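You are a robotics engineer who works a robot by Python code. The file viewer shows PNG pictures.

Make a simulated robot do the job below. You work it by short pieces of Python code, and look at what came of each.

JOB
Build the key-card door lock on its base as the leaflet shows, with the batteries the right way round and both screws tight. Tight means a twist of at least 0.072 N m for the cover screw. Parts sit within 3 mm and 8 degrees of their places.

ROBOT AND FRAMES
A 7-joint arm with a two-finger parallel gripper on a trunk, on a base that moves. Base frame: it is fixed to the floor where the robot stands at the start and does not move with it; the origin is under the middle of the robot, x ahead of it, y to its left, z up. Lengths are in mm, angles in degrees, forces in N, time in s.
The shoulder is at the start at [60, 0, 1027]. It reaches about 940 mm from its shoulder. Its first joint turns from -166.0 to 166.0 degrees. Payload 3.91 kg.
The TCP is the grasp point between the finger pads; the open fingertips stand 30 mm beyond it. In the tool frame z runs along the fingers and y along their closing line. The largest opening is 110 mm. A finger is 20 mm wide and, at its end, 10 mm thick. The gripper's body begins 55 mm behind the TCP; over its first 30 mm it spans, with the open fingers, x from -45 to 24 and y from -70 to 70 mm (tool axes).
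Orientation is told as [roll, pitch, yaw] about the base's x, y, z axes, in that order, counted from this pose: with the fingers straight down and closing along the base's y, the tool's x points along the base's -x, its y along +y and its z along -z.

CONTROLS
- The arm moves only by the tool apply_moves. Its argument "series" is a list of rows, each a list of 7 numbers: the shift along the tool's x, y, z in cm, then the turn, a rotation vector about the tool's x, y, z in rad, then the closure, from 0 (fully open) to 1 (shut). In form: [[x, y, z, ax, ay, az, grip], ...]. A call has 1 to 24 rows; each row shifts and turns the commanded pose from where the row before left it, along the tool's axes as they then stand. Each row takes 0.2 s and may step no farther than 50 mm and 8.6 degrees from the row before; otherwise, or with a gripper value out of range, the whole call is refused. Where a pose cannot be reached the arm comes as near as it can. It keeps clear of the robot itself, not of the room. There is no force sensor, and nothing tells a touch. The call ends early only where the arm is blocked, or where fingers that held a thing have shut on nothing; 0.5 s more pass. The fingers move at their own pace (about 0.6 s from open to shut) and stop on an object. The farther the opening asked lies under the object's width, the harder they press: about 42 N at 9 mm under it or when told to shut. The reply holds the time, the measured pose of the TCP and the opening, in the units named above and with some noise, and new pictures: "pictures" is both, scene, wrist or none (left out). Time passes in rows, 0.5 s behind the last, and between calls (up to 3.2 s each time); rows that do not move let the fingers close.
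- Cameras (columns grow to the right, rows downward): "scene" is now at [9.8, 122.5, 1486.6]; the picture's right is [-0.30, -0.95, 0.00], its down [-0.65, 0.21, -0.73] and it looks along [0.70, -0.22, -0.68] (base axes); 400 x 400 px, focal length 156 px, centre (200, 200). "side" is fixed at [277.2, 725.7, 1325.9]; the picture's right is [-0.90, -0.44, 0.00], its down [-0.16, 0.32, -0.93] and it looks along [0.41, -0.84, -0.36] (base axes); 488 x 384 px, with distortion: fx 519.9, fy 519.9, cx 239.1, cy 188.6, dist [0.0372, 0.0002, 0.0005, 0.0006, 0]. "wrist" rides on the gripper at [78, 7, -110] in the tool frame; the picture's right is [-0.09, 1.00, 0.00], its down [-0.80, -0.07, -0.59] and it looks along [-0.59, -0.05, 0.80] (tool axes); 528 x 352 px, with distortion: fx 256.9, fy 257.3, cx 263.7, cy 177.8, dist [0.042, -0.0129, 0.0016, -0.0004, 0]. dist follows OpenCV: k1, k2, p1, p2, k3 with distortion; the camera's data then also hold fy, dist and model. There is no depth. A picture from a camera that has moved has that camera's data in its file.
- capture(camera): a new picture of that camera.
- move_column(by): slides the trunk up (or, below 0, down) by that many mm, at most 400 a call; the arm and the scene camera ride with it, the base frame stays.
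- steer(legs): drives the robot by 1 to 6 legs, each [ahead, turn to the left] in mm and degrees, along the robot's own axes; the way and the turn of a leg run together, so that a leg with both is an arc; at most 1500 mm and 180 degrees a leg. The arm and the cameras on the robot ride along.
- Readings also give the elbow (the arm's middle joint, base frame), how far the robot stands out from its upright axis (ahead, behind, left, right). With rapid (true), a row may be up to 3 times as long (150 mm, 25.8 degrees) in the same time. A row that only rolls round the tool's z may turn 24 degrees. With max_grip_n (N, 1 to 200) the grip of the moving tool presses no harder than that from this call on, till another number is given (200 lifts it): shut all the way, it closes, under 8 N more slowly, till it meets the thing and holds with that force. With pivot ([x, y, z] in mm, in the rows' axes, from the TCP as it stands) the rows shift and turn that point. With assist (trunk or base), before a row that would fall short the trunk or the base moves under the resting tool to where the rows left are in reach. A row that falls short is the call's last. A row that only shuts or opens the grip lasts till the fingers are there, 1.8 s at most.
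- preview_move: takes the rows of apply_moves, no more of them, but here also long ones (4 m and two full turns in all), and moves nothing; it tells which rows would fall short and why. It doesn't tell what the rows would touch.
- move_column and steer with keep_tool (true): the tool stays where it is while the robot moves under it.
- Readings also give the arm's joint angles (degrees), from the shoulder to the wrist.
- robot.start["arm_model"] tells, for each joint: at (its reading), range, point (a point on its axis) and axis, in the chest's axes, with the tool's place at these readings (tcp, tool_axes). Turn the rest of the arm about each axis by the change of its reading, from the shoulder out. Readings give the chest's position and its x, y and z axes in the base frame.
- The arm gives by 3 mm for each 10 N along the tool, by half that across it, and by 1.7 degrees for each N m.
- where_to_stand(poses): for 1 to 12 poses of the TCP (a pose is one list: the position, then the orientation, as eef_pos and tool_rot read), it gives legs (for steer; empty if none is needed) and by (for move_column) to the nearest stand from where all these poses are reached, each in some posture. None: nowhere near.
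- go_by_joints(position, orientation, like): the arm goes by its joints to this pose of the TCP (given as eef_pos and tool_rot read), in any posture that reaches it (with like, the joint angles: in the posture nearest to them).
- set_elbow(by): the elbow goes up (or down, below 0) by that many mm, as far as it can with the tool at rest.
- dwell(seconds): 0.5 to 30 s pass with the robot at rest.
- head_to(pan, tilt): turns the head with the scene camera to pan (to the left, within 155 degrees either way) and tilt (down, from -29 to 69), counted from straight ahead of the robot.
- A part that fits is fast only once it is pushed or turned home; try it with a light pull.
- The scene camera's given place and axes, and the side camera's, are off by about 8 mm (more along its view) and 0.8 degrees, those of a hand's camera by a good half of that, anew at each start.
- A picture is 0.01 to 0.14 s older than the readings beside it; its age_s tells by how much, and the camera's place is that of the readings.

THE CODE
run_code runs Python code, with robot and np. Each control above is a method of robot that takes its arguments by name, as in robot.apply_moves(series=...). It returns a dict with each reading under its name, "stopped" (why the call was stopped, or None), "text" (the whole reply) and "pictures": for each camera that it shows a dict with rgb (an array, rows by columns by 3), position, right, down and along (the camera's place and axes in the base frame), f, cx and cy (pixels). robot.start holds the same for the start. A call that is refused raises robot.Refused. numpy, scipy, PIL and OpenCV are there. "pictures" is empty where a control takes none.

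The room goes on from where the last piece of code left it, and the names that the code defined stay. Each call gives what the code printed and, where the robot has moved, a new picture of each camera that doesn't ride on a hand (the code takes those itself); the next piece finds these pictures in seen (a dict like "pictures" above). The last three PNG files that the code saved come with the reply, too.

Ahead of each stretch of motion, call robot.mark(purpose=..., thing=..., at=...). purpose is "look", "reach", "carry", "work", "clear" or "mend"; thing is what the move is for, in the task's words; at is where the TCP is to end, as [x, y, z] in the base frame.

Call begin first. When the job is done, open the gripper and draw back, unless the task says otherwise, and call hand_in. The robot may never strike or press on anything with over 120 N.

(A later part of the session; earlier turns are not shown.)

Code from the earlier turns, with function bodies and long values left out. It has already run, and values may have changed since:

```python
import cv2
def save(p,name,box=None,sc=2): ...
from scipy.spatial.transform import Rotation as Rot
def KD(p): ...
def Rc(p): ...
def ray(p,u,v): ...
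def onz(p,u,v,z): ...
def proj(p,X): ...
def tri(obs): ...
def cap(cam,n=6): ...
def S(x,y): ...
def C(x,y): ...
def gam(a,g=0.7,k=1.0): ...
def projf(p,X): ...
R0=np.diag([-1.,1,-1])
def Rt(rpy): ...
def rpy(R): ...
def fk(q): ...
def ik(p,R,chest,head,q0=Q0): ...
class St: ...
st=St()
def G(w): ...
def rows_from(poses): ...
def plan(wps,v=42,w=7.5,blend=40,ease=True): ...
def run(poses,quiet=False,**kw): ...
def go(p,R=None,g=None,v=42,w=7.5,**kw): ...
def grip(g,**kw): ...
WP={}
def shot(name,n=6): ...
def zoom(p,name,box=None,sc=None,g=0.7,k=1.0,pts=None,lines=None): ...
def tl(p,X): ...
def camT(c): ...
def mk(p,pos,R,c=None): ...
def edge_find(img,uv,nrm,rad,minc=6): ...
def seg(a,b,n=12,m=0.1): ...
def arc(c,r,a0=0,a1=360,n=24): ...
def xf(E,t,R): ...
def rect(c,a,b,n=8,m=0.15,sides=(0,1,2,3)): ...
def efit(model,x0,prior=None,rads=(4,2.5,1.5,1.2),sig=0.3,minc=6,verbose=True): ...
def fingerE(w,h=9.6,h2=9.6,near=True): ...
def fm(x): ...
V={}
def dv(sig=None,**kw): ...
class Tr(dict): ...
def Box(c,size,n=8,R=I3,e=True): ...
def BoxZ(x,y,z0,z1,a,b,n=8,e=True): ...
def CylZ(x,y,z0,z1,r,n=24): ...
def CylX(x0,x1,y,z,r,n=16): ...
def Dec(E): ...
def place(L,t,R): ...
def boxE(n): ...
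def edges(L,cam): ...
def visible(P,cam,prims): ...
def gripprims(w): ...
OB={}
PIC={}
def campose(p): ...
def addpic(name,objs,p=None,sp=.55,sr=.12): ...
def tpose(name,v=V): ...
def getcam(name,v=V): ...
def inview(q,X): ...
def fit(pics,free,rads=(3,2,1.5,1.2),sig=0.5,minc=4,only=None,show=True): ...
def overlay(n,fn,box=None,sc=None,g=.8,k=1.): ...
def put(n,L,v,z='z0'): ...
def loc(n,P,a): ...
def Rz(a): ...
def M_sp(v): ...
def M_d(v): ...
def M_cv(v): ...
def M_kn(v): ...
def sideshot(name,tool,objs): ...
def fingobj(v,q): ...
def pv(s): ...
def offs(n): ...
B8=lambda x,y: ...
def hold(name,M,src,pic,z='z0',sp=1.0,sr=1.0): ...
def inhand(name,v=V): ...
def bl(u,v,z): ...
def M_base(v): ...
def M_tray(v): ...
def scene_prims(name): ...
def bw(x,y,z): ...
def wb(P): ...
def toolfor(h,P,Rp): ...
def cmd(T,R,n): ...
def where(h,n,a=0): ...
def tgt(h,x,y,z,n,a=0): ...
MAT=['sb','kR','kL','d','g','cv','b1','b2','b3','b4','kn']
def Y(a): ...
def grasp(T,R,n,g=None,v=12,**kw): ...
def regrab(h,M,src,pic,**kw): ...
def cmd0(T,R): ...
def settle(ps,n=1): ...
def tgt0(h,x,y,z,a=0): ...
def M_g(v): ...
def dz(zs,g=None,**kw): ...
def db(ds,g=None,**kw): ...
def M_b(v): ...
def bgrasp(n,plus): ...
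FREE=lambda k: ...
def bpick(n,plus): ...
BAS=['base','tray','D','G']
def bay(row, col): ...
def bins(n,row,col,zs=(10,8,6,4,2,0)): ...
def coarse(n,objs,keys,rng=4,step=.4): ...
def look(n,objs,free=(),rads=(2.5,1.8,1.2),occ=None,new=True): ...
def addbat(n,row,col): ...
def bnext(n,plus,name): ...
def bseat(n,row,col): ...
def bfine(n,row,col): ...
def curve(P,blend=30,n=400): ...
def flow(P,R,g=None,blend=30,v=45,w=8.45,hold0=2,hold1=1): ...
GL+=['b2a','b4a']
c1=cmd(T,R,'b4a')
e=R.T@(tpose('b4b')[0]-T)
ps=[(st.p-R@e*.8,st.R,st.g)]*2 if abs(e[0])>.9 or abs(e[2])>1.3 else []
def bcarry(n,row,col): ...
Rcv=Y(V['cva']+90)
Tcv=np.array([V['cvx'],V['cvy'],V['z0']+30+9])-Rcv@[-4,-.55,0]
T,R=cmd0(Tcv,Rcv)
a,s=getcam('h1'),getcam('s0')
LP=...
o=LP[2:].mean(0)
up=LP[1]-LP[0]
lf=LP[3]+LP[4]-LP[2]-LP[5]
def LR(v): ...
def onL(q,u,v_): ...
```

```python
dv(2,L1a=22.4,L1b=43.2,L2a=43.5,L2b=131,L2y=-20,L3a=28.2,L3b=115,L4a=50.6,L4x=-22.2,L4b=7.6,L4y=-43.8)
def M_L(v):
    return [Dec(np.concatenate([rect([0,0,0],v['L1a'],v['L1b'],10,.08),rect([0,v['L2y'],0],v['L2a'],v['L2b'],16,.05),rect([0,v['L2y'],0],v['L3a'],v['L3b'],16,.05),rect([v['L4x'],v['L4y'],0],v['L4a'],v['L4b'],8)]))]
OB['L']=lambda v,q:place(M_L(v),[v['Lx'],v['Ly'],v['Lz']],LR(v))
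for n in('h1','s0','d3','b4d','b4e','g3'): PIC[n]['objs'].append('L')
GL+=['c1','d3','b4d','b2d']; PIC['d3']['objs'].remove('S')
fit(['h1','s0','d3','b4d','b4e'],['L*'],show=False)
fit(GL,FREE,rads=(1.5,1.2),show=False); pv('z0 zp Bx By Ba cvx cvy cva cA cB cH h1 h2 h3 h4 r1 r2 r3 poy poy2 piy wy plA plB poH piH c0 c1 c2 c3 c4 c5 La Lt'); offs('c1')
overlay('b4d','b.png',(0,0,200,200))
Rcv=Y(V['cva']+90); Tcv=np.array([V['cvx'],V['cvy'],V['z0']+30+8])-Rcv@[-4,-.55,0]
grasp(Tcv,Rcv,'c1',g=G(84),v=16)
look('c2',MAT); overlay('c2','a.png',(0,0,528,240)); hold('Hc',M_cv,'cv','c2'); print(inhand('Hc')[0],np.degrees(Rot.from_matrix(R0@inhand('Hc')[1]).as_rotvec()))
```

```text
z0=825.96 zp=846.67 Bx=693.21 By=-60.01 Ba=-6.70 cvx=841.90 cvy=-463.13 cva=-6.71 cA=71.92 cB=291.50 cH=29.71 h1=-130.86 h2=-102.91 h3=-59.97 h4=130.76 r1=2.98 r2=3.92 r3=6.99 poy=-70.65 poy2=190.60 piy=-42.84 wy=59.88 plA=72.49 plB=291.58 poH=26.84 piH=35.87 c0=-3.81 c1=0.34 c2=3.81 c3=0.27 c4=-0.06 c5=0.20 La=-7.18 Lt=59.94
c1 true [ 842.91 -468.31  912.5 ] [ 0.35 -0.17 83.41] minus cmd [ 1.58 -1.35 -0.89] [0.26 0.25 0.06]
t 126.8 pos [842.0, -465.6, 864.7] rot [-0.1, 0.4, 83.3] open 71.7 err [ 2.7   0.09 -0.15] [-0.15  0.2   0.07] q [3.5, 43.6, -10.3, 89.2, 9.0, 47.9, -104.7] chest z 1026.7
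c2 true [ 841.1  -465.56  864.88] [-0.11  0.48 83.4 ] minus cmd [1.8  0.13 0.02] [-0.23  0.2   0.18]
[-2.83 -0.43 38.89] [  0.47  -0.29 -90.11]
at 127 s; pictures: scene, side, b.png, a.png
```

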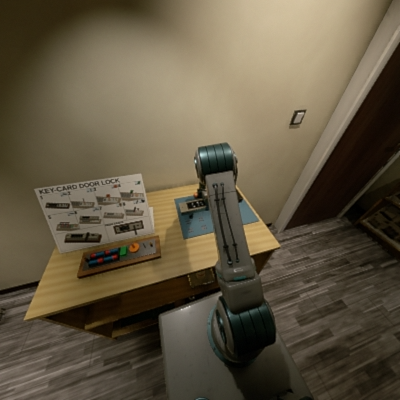

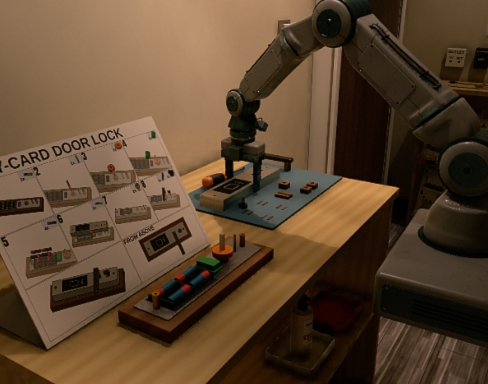

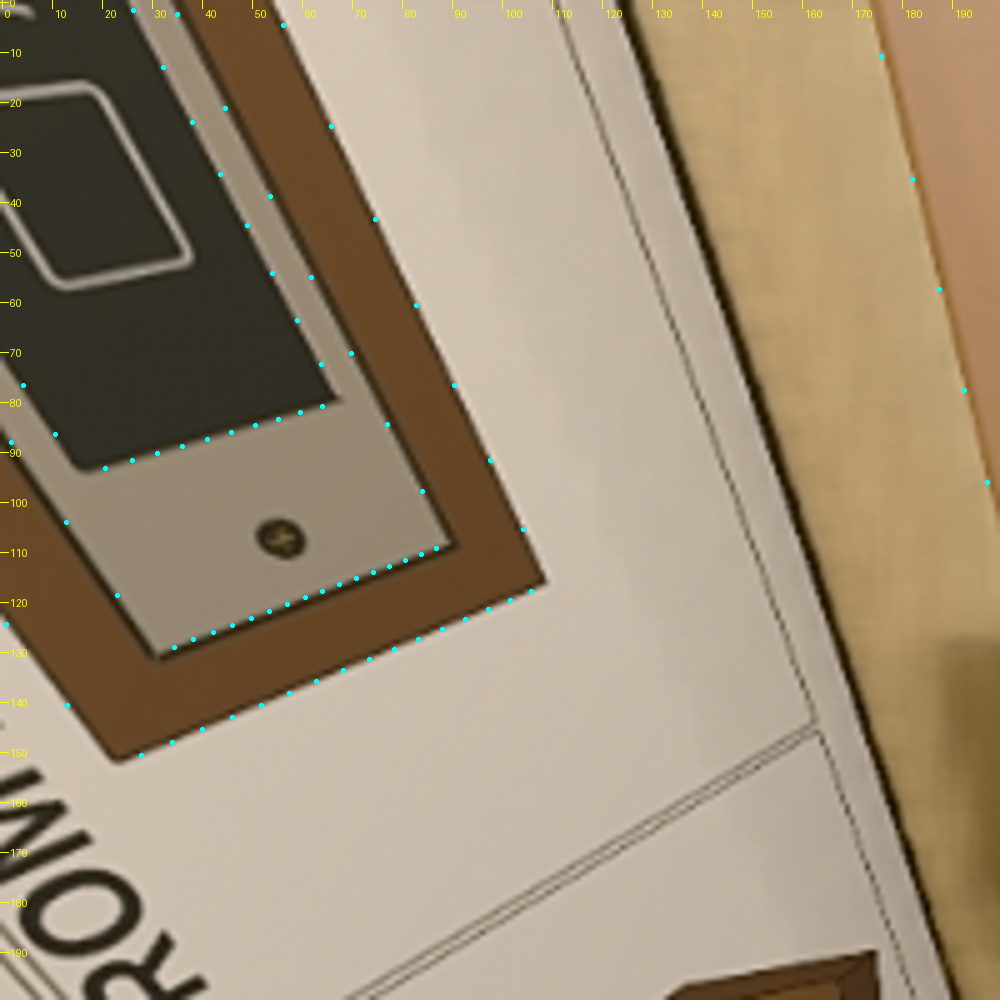

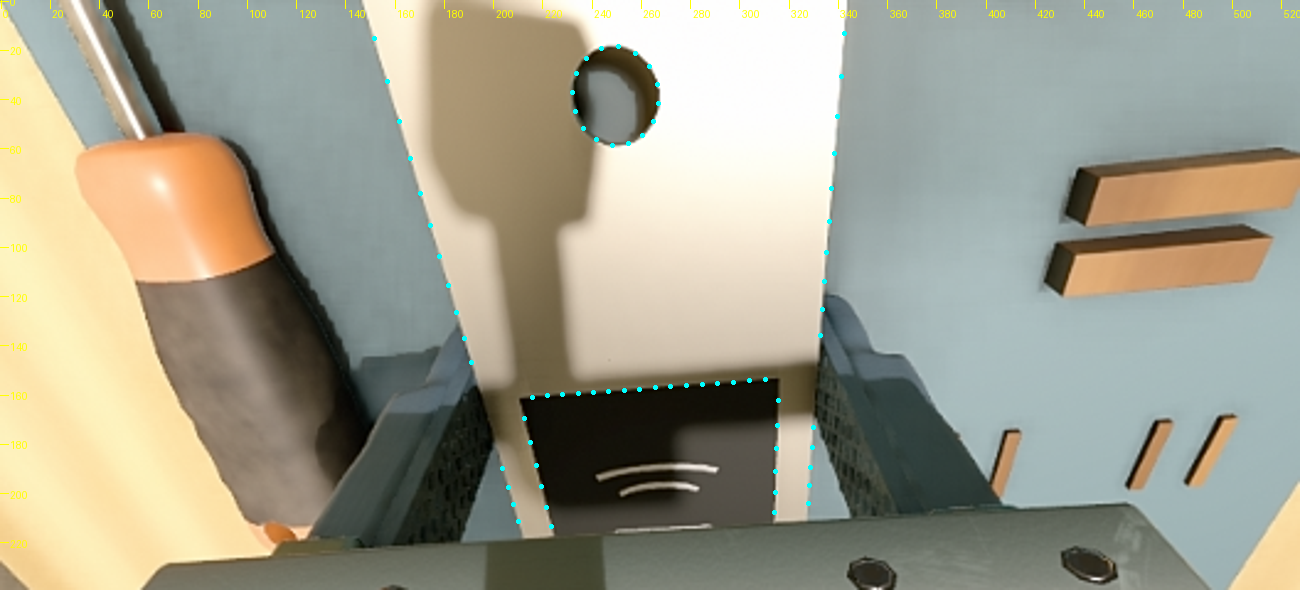

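```python
MAT.remove('cv'); CY=(V['poy']+V['poy2'])/2
st.off=np.array([0,0,1.2])
T,R=tgt0('Hc',0,CY,36)
robot.mark(purpose='carry',thing='cover',at=tgt0('Hc',0,CY,0)[0].tolist())
ps=settle(flow([st.p+[0,0,75],[712,-345,962],T+[0,0,42],T],R,blend=[(35,40),(60,80),(22,22)],v=38),2); print(len(ps))
run(ps)
look('c3',['base','L','Hc'],occ=['S']); sideshot('sc3','c3',['Hc','base','fing']); PIC['sc3']['occ']=BAS[1:]
where('Hc','c3'); overlay('c3','a.png',(0,0,528,240)); overlay('sc3','b.png',(110,190,280,350)); zoom(WP['c3'],'c.png',(220,10,280,70),g=.8)
```

```text
20
t 131.1 pos [701.6, -1.2, 922.4] rot [0.0, 0.6, 83.7] open 71.7 err [2.18 1.67 2.02] [-0.05  0.05  0.21] q [-43.6, 31.9, -2.1, 99.3, 0.8, 49.2, -46.7] chest z 1026.8
c3 true [701.39  -1.61 922.34] [-0.01  0.63 83.8 ] minus cmd [1.97 1.26 1.96] [-0.09  0.04  0.31]
Hc in base coords [ 1.72 61.35 36.75] rot [-0.15  0.1   0.39]
at 131 s; pictures: scene, side, a.png, b.png, c.png
```

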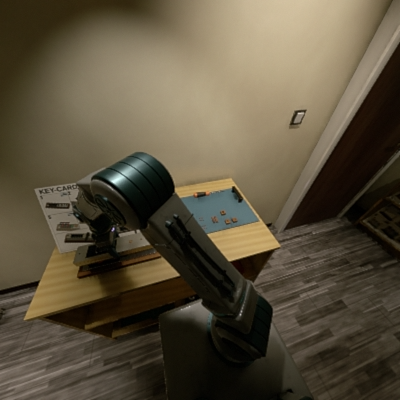

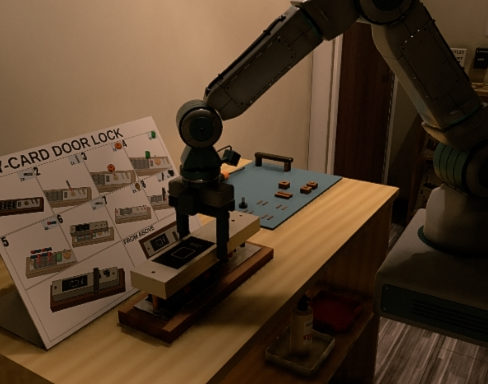

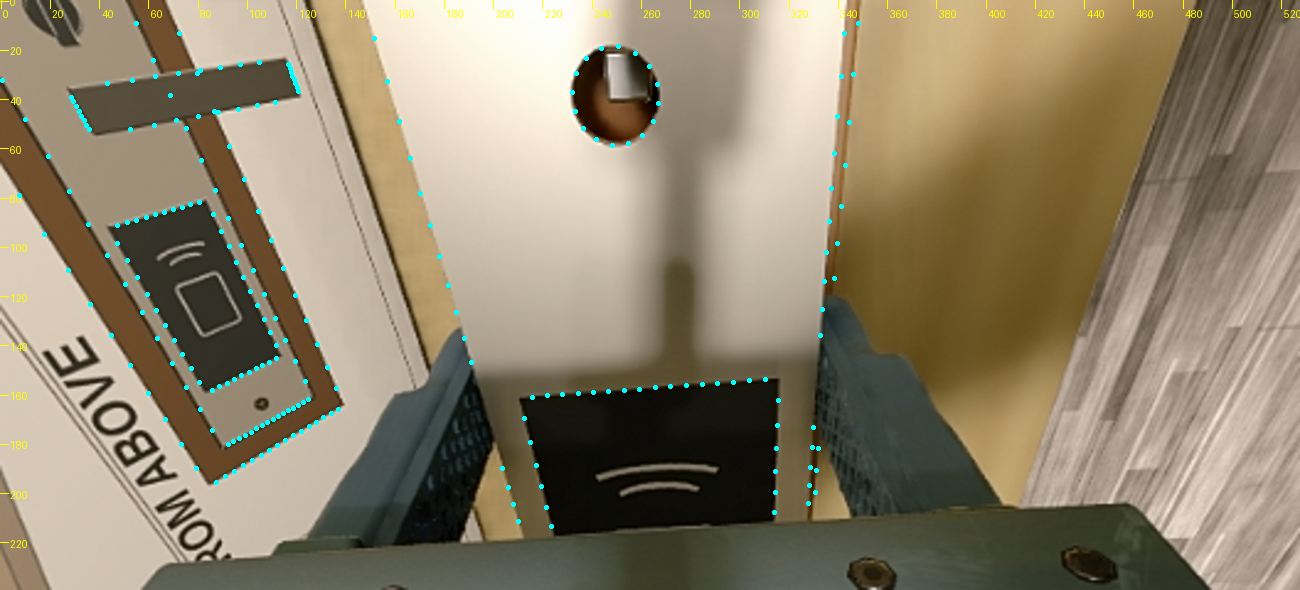

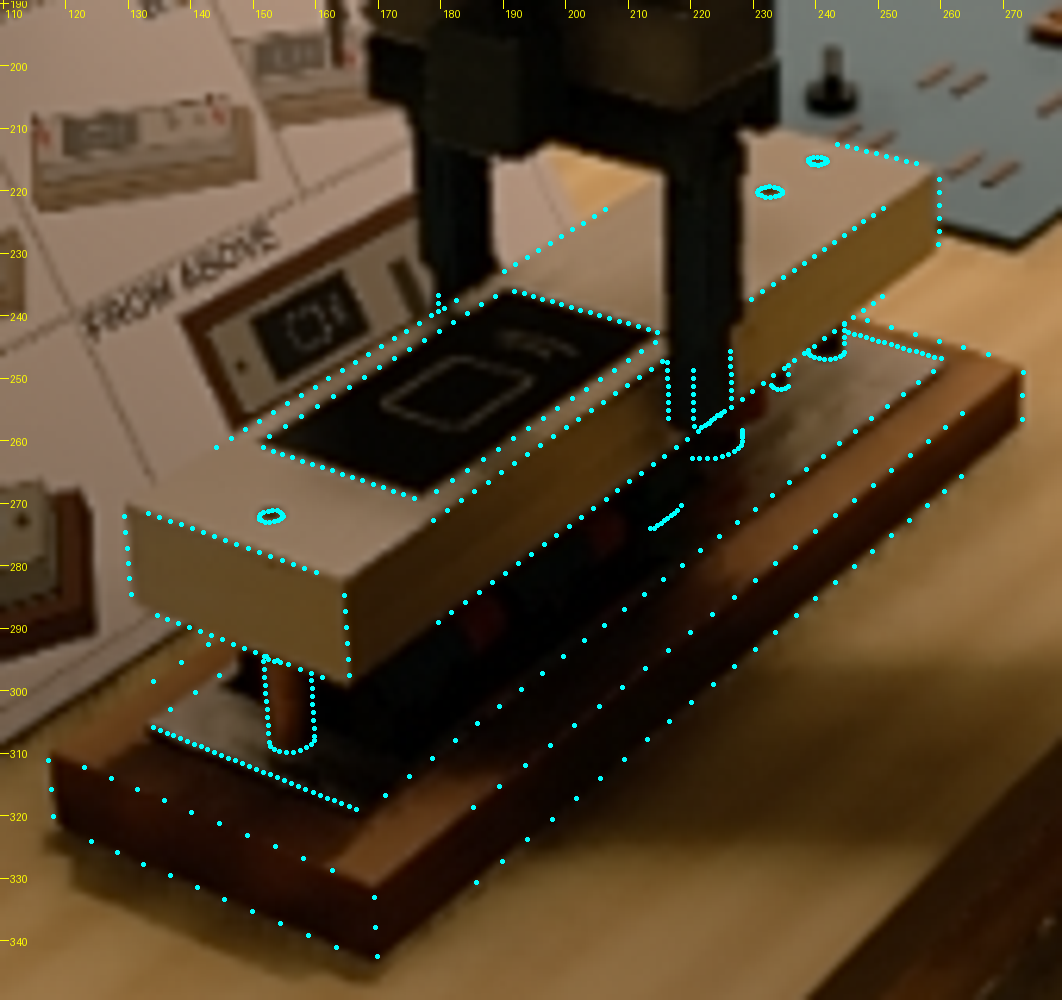

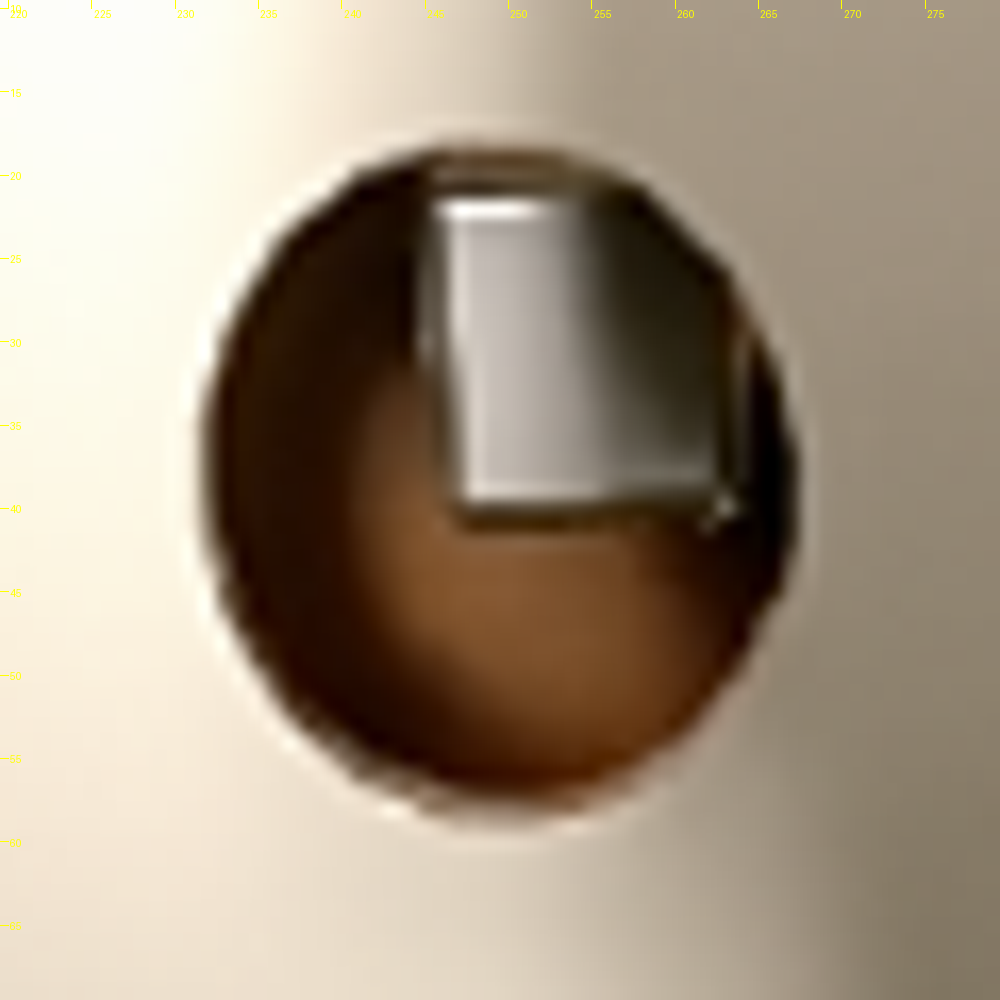

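```python
fit(['c3','sc3'],['c3_*','Hc_*'],rads=(1.5,1.2),show=False); P=where('Hc','c3'); pv('Hc_0 Hc_1 Hc_2 Hc_3 Hc_4 Hc_5')
S_=wb(onz(getcam('c3'),254.3,30.8,V['zp']+55.2)); print('spindle top',S_)
run([(*tgt('Hc',0,CY+S_[1]*.4,z,'c3'),1.0) for z in(34,31.5,30.5,30.5)])
look('c4',['base','L','Hc'],occ=['S']); where('Hc','c4'); zoom(WP['c4'],'c.png',(220,10,280,70),g=.8)
```

```text
Hc in base coords [ 1.75 61.22 37.08] rot [-0.06  0.47  0.45]
Hc_0=-2.73 Hc_1=-0.35 Hc_2=38.75 Hc_3=-0.22 Hc_4=-0.07 Hc_5=-0.03
spindle top [ 0.7  -0.06 55.2 ]
t 132.1 pos [697.3, -3.1, 915.5] rot [0.0, 0.7, 83.2] open 71.7 err [0.1  0.83 1.7 ] [-0.15  0.53  0.16] q [-43.7, 32.1, -2.1, 100.3, 0.8, 48.0, -46.2] chest z 1026.8
c4 true [698.15  -3.03 915.95] [-0.02  0.74 83.29] minus cmd [0.95 0.9  2.16] [-0.19  0.52  0.25]
Hc in base coords [-1.38 59.4  30.5 ] rot [-0.18  0.32 -0.1 ]
at 132 s; pictures: scene, side, c.png
```

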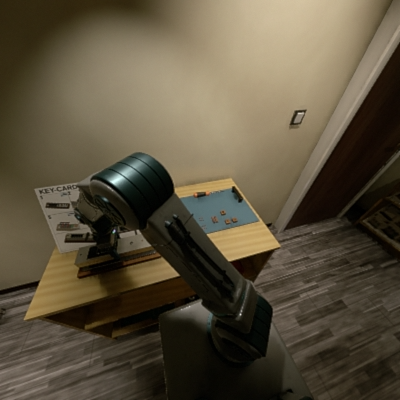

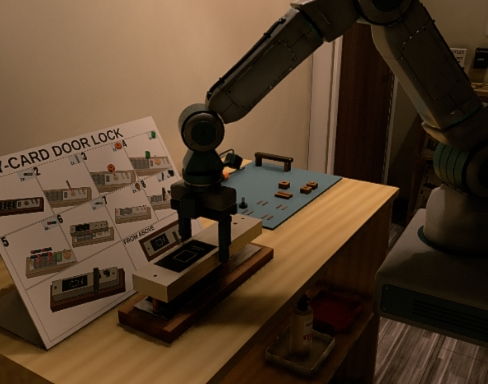

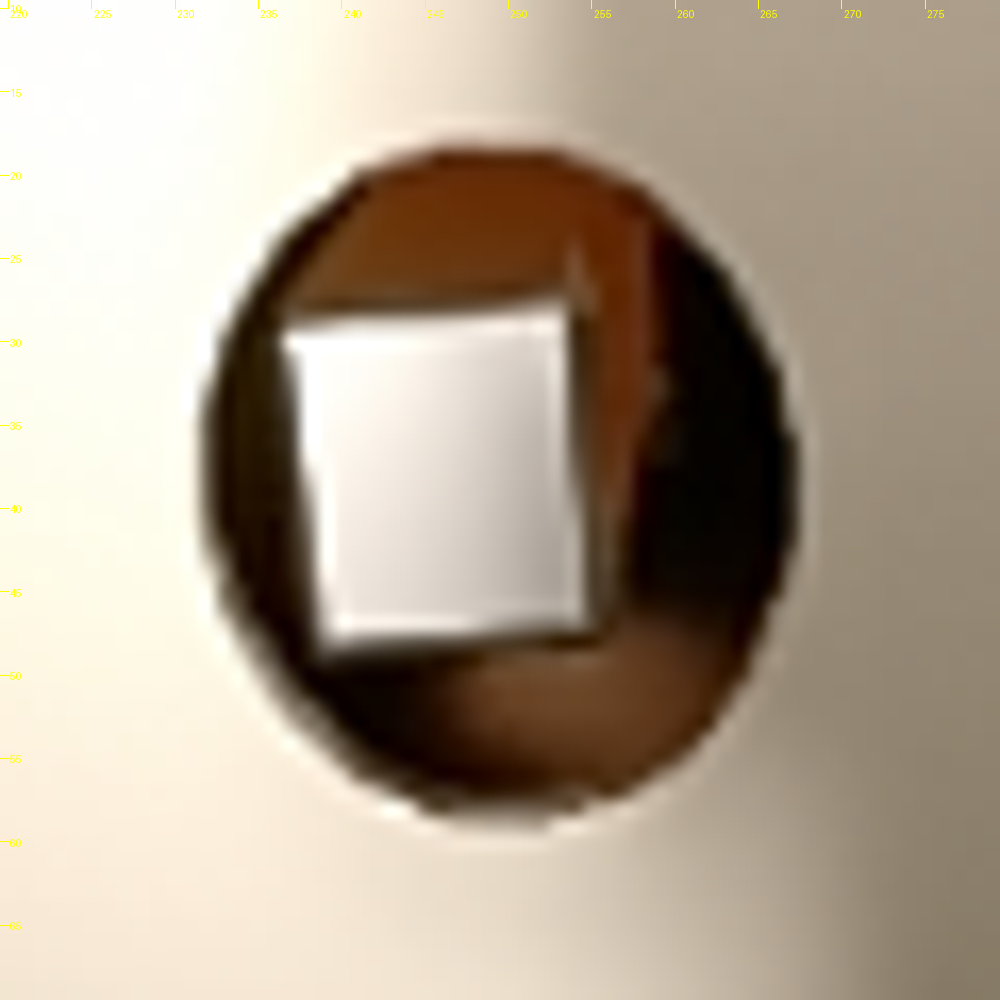

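```python
db([(1.3,.5,-.7)]*2)
look('c5',['base','L','Hc'],occ=['S']); P=where('Hc','c5'); zoom(WP['c5'],'b.png',(220,10,280,70),g=.8)
if abs(P[0]-.4)<1.0 and abs(P[1]-CY)<.9:
    dz([-2,-5,-9,-13,-16.5,-18.5,-18.5])
    look('c6',['base','L','Hc'],occ=['S']); P=where('Hc','c6'); overlay('c6','a.png',(0,0,528,240))
    sideshot('sc6','c6',['Hc','base','fing']); PIC['sc6']['occ']=BAS[1:]+['S'];  overlay('sc6','c.png',(110,190,280,350))
```

```text
t 132.7 pos [700.0, -2.2, 914.4] rot [0.0, 0.7, 83.2] open 71.7 err [1.45 1.39 1.3 ] [-0.15  0.53  0.16] q [-43.7, 32.2, -2.1, 100.1, 0.8, 48.1, -46.2] chest z 1026.8
c5 true [698.88  -2.88 915.46] [ 0.02  0.73 83.3 ] minus cmd [0.33 0.7  2.36] [-0.18  0.55  0.26]
Hc in base coords [-0.7  59.64 30.01] rot [-0.18  0.36 -0.08]
at 133 s; pictures: scene, side, b.png
```

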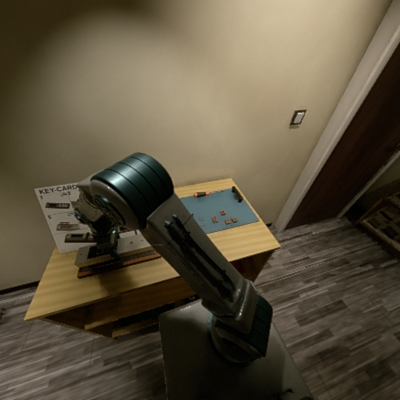

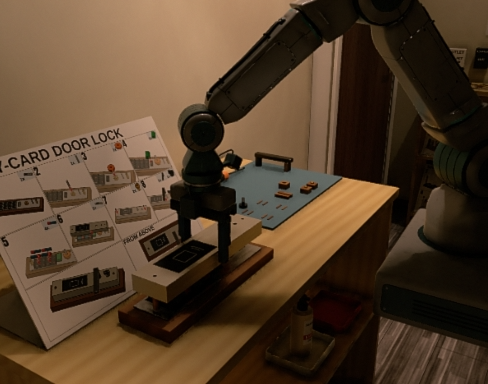

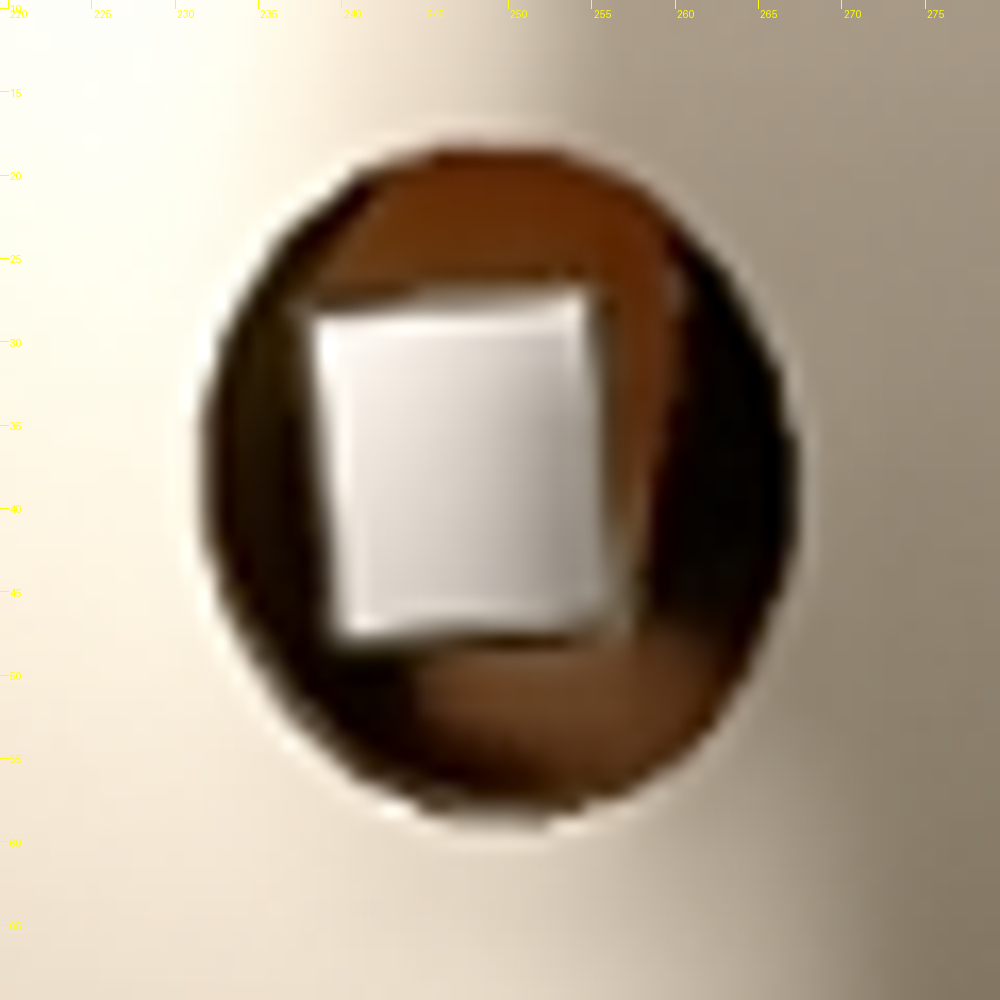

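```python
db([(.8,.3,z) for z in(-.5,-2,-5,-9,-13,-16.5,-18.5,-18.5)])
look('c6',['base','L','Hc'],occ=['S']); P=where('Hc','c6'); overlay('c6','a.png',(0,0,528,240))
sideshot('sc6','c6',['Hc','base','fing']); PIC['sc6']['occ']=BAS[1:]+['S']
fit(['c6','sc6'],['c6_*','Hc_*'],rads=(1.5,1.2),show=False); P=where('Hc','c6'); overlay('sc6','c.png',(110,190,280,350))
```

```text
t 134.5 pos [699.6, -4.0, 894.7] rot [0.1, 0.7, 83.2] open 71.7 err [ 0.22 -0.62  0.1 ] [-0.14  0.63  0.16] q [-43.4, 34.2, -1.9, 100.9, 0.8, 45.4, -46.2] chest z 1026.8
c6 true [699.34  -3.78 894.92] [ 0.04  0.72 83.28] minus cmd [-0.04 -0.4   0.32] [-0.17  0.57  0.24]
Hc in base coords [-0.16 58.81  9.47] rot [-0.17  0.38 -0.11]
Hc in base coords [-0.04 58.88  9.5 ] rot [-0.12  0.32 -0.11]
at 134 s; pictures: scene, side, a.png, c.png
```

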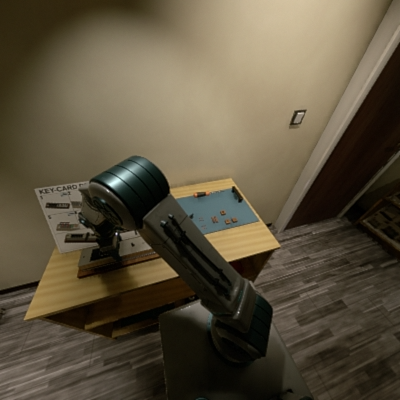

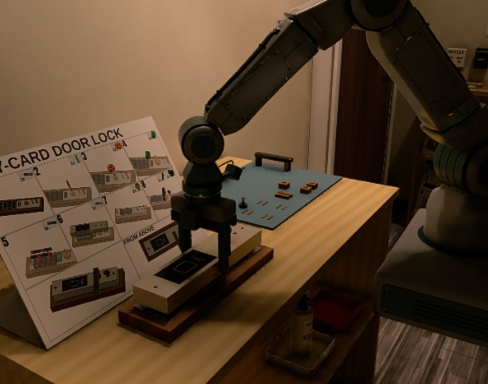

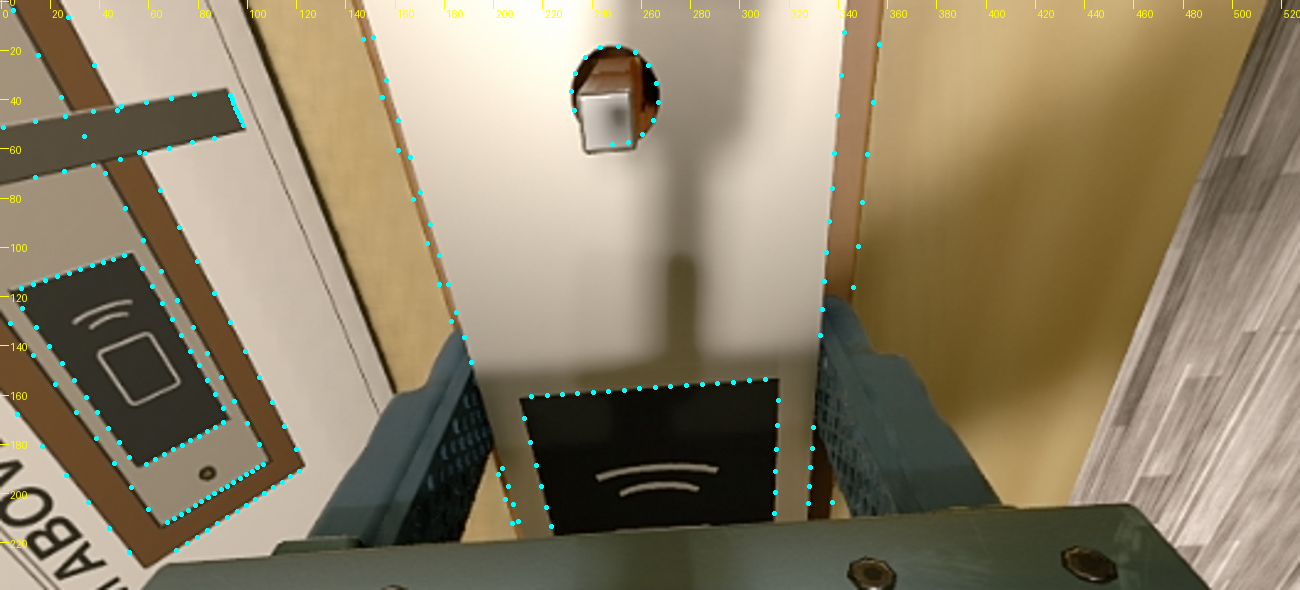

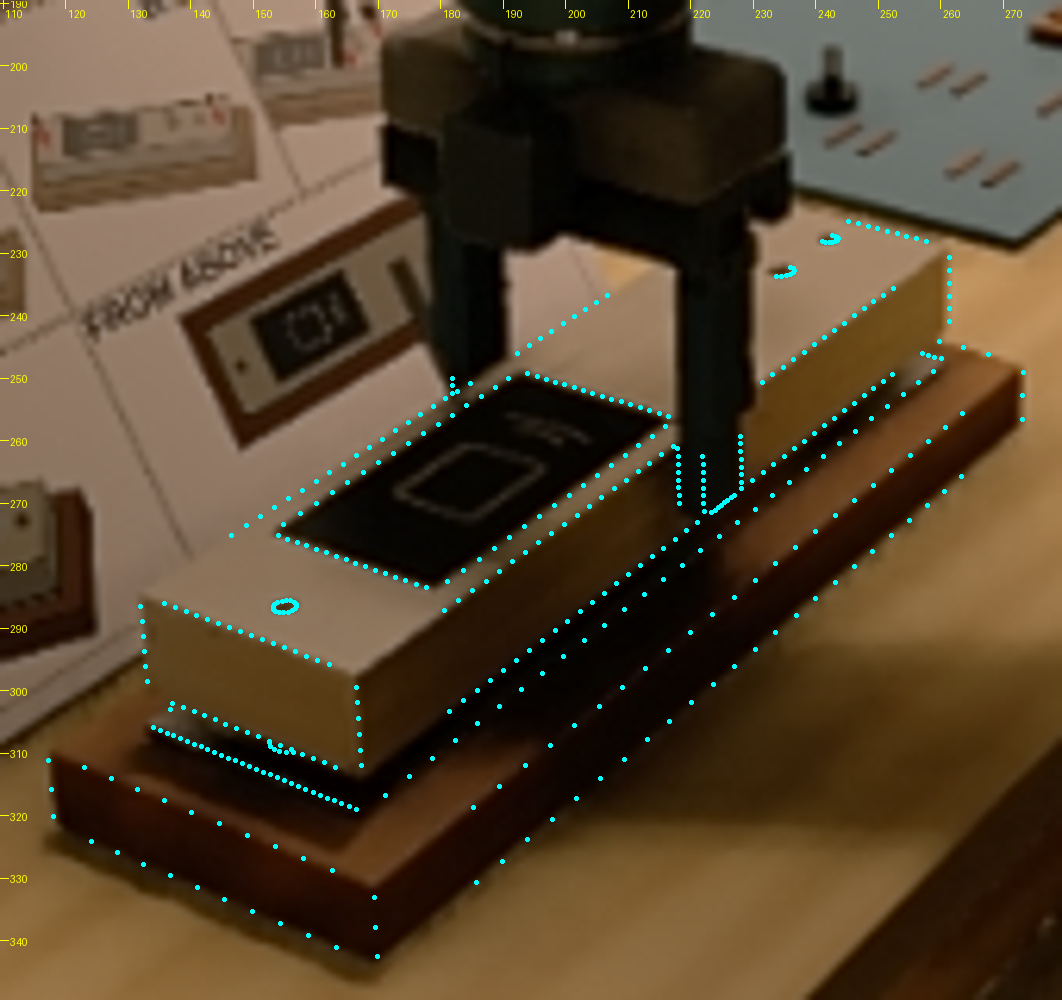

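```python
db([(0,1.1,z) for z in(0,-1,-3,-5.5,-7.5,-7.5)])
def clook(n):
    look(n,['base','L','Hc'],occ=['S']); sideshot('s'+n,n,['Hc','base','fing']); PIC['s'+n]['occ']=BAS[1:]+['S']
    fit([n,'s'+n],[n+'_*','Hc_*'],rads=(1.5,1.2),show=False); overlay('s'+n,'c.png',(110,190,280,350)); return where('Hc',n)
P=clook('c7'); zoom(PIC['sc7']['p'],'a.png',(215,210,275,260))
```

```text
t 135.9 pos [700.8, -2.0, 887.1] rot [0.0, 0.7, 83.2] open 71.7 err [1.29 0.29 0.  ] [-0.15  0.53  0.16] q [-43.5, 34.8, -1.9, 100.9, 0.7, 44.8, -46.1] chest z 1026.8
c7 true [699.22  -2.31 888.84] [-0.    0.75 83.27] minus cmd [-0.29 -0.02  1.74] [-0.2   0.53  0.23]
Hc in base coords [-0.31 60.2   3.65] rot [-0.05  0.3  -0.04]
at 136 s; pictures: scene, side, c.png, a.png
```

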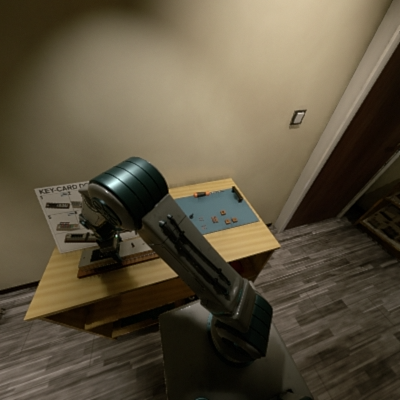

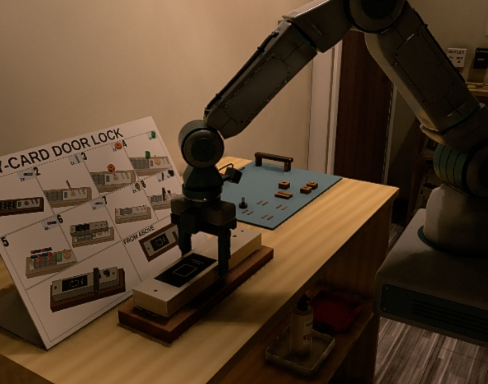

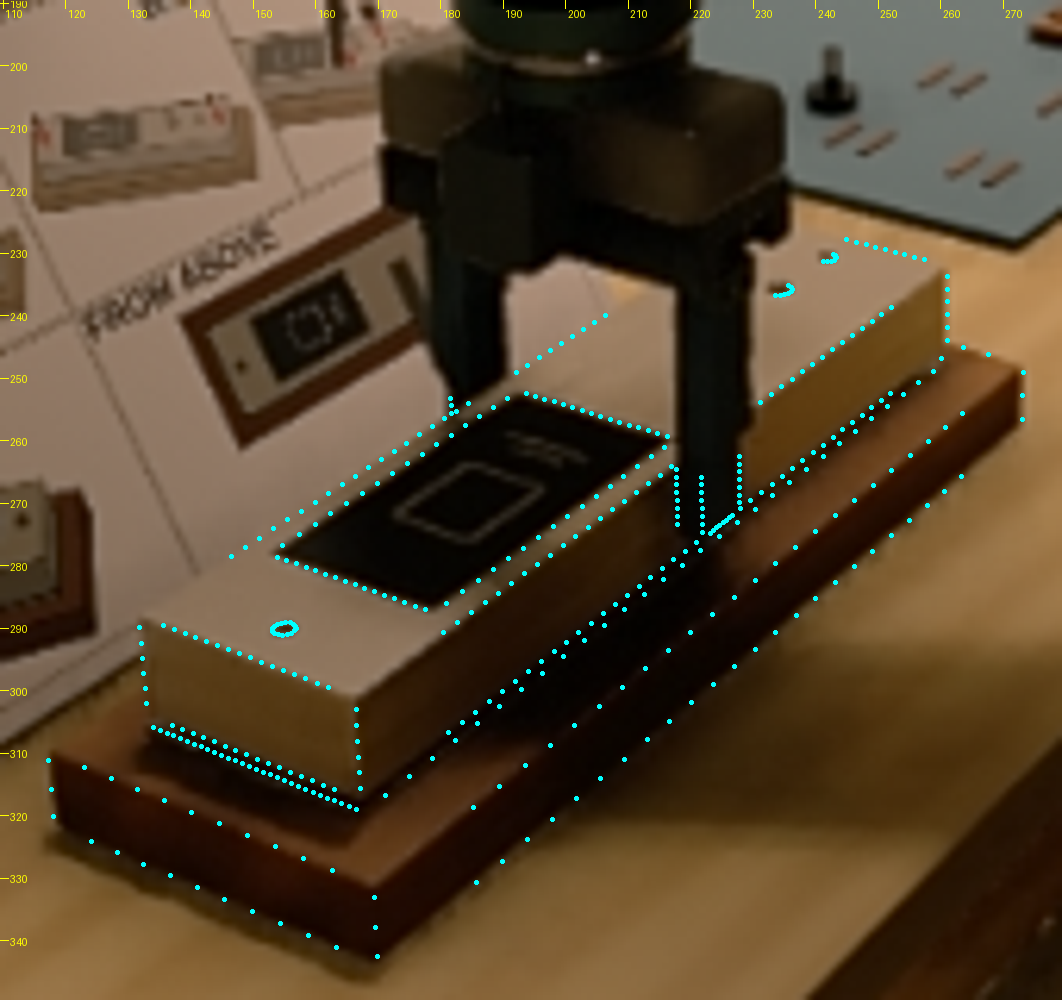

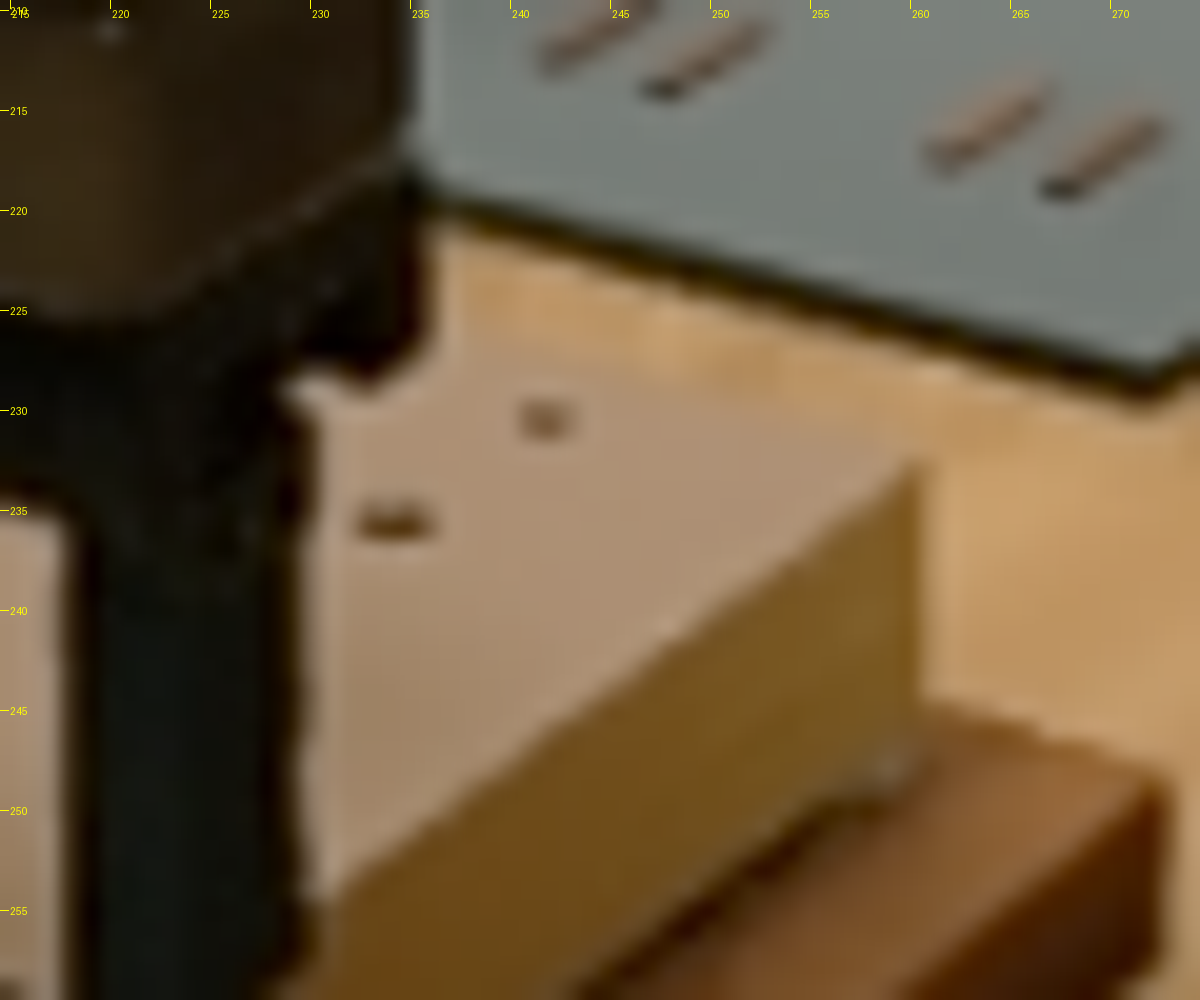

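```python
robot.mark(purpose='work',thing='cover',at=(st.p-[0,0,4]).tolist())
db([(0.2,0,z) for z in(-1.5,-3,-4.5,-6,-8)])
P=clook('c8'); overlay('c8','a.png',(0,0,528,240))
```

```text
t 137.1 pos [700.2, -1.7, 884.2] rot [-0.1, 0.4, 83.1] open 71.7 err [0.49 0.61 5.1 ] [0.13 0.39 0.06] q [-43.3, 35.1, -1.7, 101.0, 0.8, 44.2, -46.2] chest z 1027.0
c8 true [699.55  -2.55 885.35] [-0.07  0.55 83.18] minus cmd [-0.16 -0.24  6.25] [-0.01  0.44  0.14]
Hc in base coords [ 0.06 60.12  0.26] rot [ 0.2   0.3  -0.14]
at 137 s; pictures: scene, side, c.png, a.png
```

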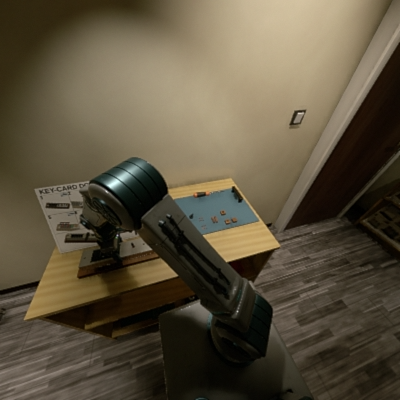

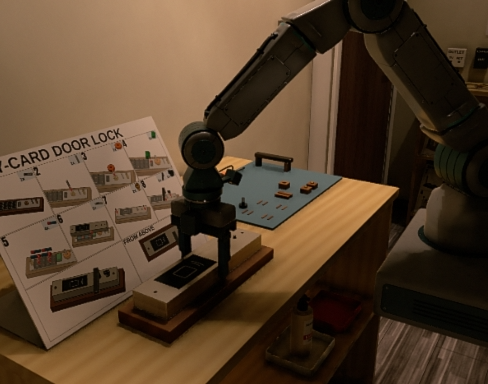

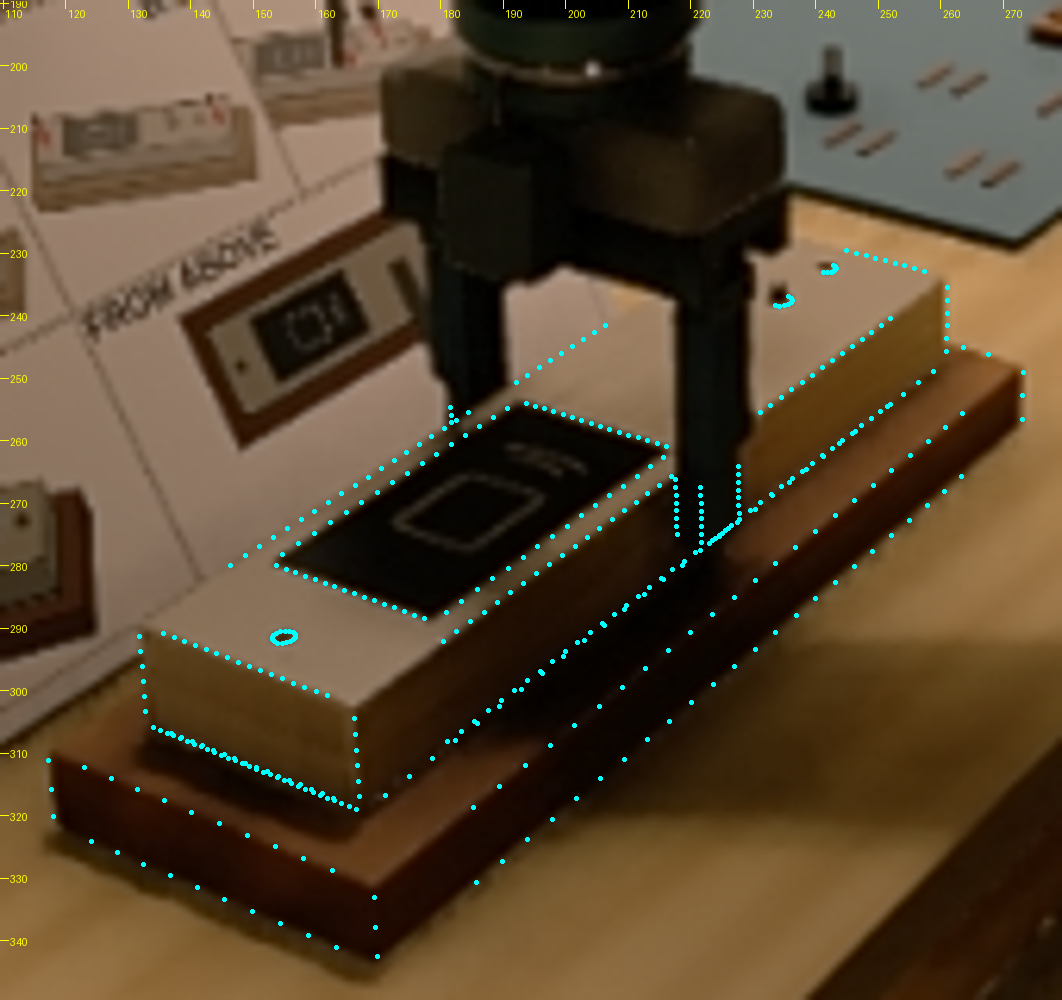

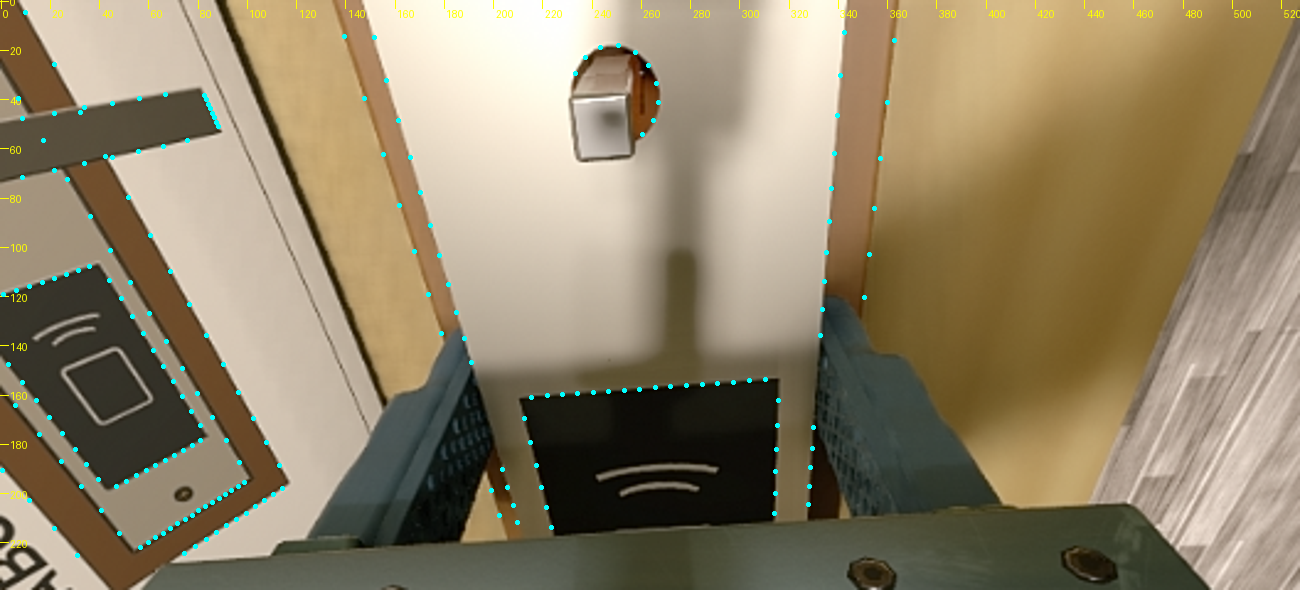

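```python
robot.mark(purpose='clear',thing='cover',at=(st.p+[0,0,70]).tolist())
run([(st.p+[0,0,2.2],st.R,1.0),(st.p+[0,0,4],st.R,1.0),(st.p+[0,0,4],st.R,G(86))])
dv(1.5,Cx=0,Cy=CY); dv(.5,Ca=0); dv(.3,Cz=0)
OB['C']=lambda v,q:put('B',place(M_cv(v),[v['Cx'],v['Cy'],v['Cz']],Rz(v['Ca'])),v,'zp')
OB['wood']=lambda v,q:put('B',[M_base(v)[0],CylZ(0,v['piy'],0,v['piH'],v['pir'],12)],v,'zp')
look('c9',['wood','L','C'],['Cx','Cy','Ca'],occ=['S']); pv('Cx Cy Ca')
dv(2,hR=4.5,hH=4); dv(1,sRx=0,sRy=0,sLx=0,sLy=0)
def M_head(v,q,c):
    o=q['position']-c; a=np.degrees(np.arctan2(o[1],o[0]))
    return [CylZ(c[0],c[1],c[2],c[2]+v['hH'],v['hR'],0),Dec(np.r_[arc(c,v['hR'],a-85,a+85,14),arc(c+[0,0,v['hH']],v['hR'],a+95,a+265,14)])]
for s in 'RL':
    OB['s'+s]=lambda v,q,s=s:M_head(v,q,np.array([v['k'+s+'x']+v['s'+s+'x'],v['k'+s+'y']+v['s'+s+'y'],v['z0']+v['kbH']]))
SP=['m1','m3','g1','g2','b1a','b1c','b2a','b2c']
fit(SP+['m2','d1'],['k*','b1c_*','b2c_*','g2_*'],only=['kR','kL','cv','sb'],rads=(1.5,1.2),show=False)
for n in SP: PIC[n]['objs']+=['sR','sL']
fit(SP,['hR','hH','sR*','sL*'],rads=(2,1.5,1.2)); pv('kRx kRy kLx kLy kbH z0')
overlay('b2c','a.png',(405,120,470,210)); zoom(WP['g2'],'b.png',(310,0,345,35))
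```

```text
t 138.2 pos [700.7, -2.1, 883.4] rot [-0.1, 0.4, 83.1] open 85.7 err [0.99 0.21 0.3 ] [0.13 0.39 0.06] q [-43.3, 35.2, -1.7, 101.1, 0.8, 44.1, -46.1] chest z 1026.7
c9 true [699.9   -2.44 884.16] [ 0.    0.53 83.2 ] minus cmd [ 0.19 -0.13  1.06] [0.02 0.51 0.16]
Cx=0.31 Cy=60.15 Ca=-0.22
m1/sR:28,0.24 m1/sL:28,0.21 m3/sR:28,0.27 m3/sL:23,0.48 g1/sL:28,0.19 g2/sL:28,0.22 b1a/sR:28,0.18 b1a/sL:28,0.22 b1c/sR:28,0.30 b1c/sL:27,0.15 b2a/sR:28,0.19 b2a/sL:28,0.23 b2c/sR:28,0.31 b2c/sL:26,0.23
hH=2.29(0.10) hR=4.30(0.02) sLx=0.04(0.04) sLy=0.06(0.04) sRx=0.09(0.04) sRy=-0.07(0.04)
kRx=679.37 kRy=-564.80 kLx=684.04 kLy=-525.29 kbH=13.54 z0=825.96
at 138 s; pictures: scene, side, a.png, b.png
```

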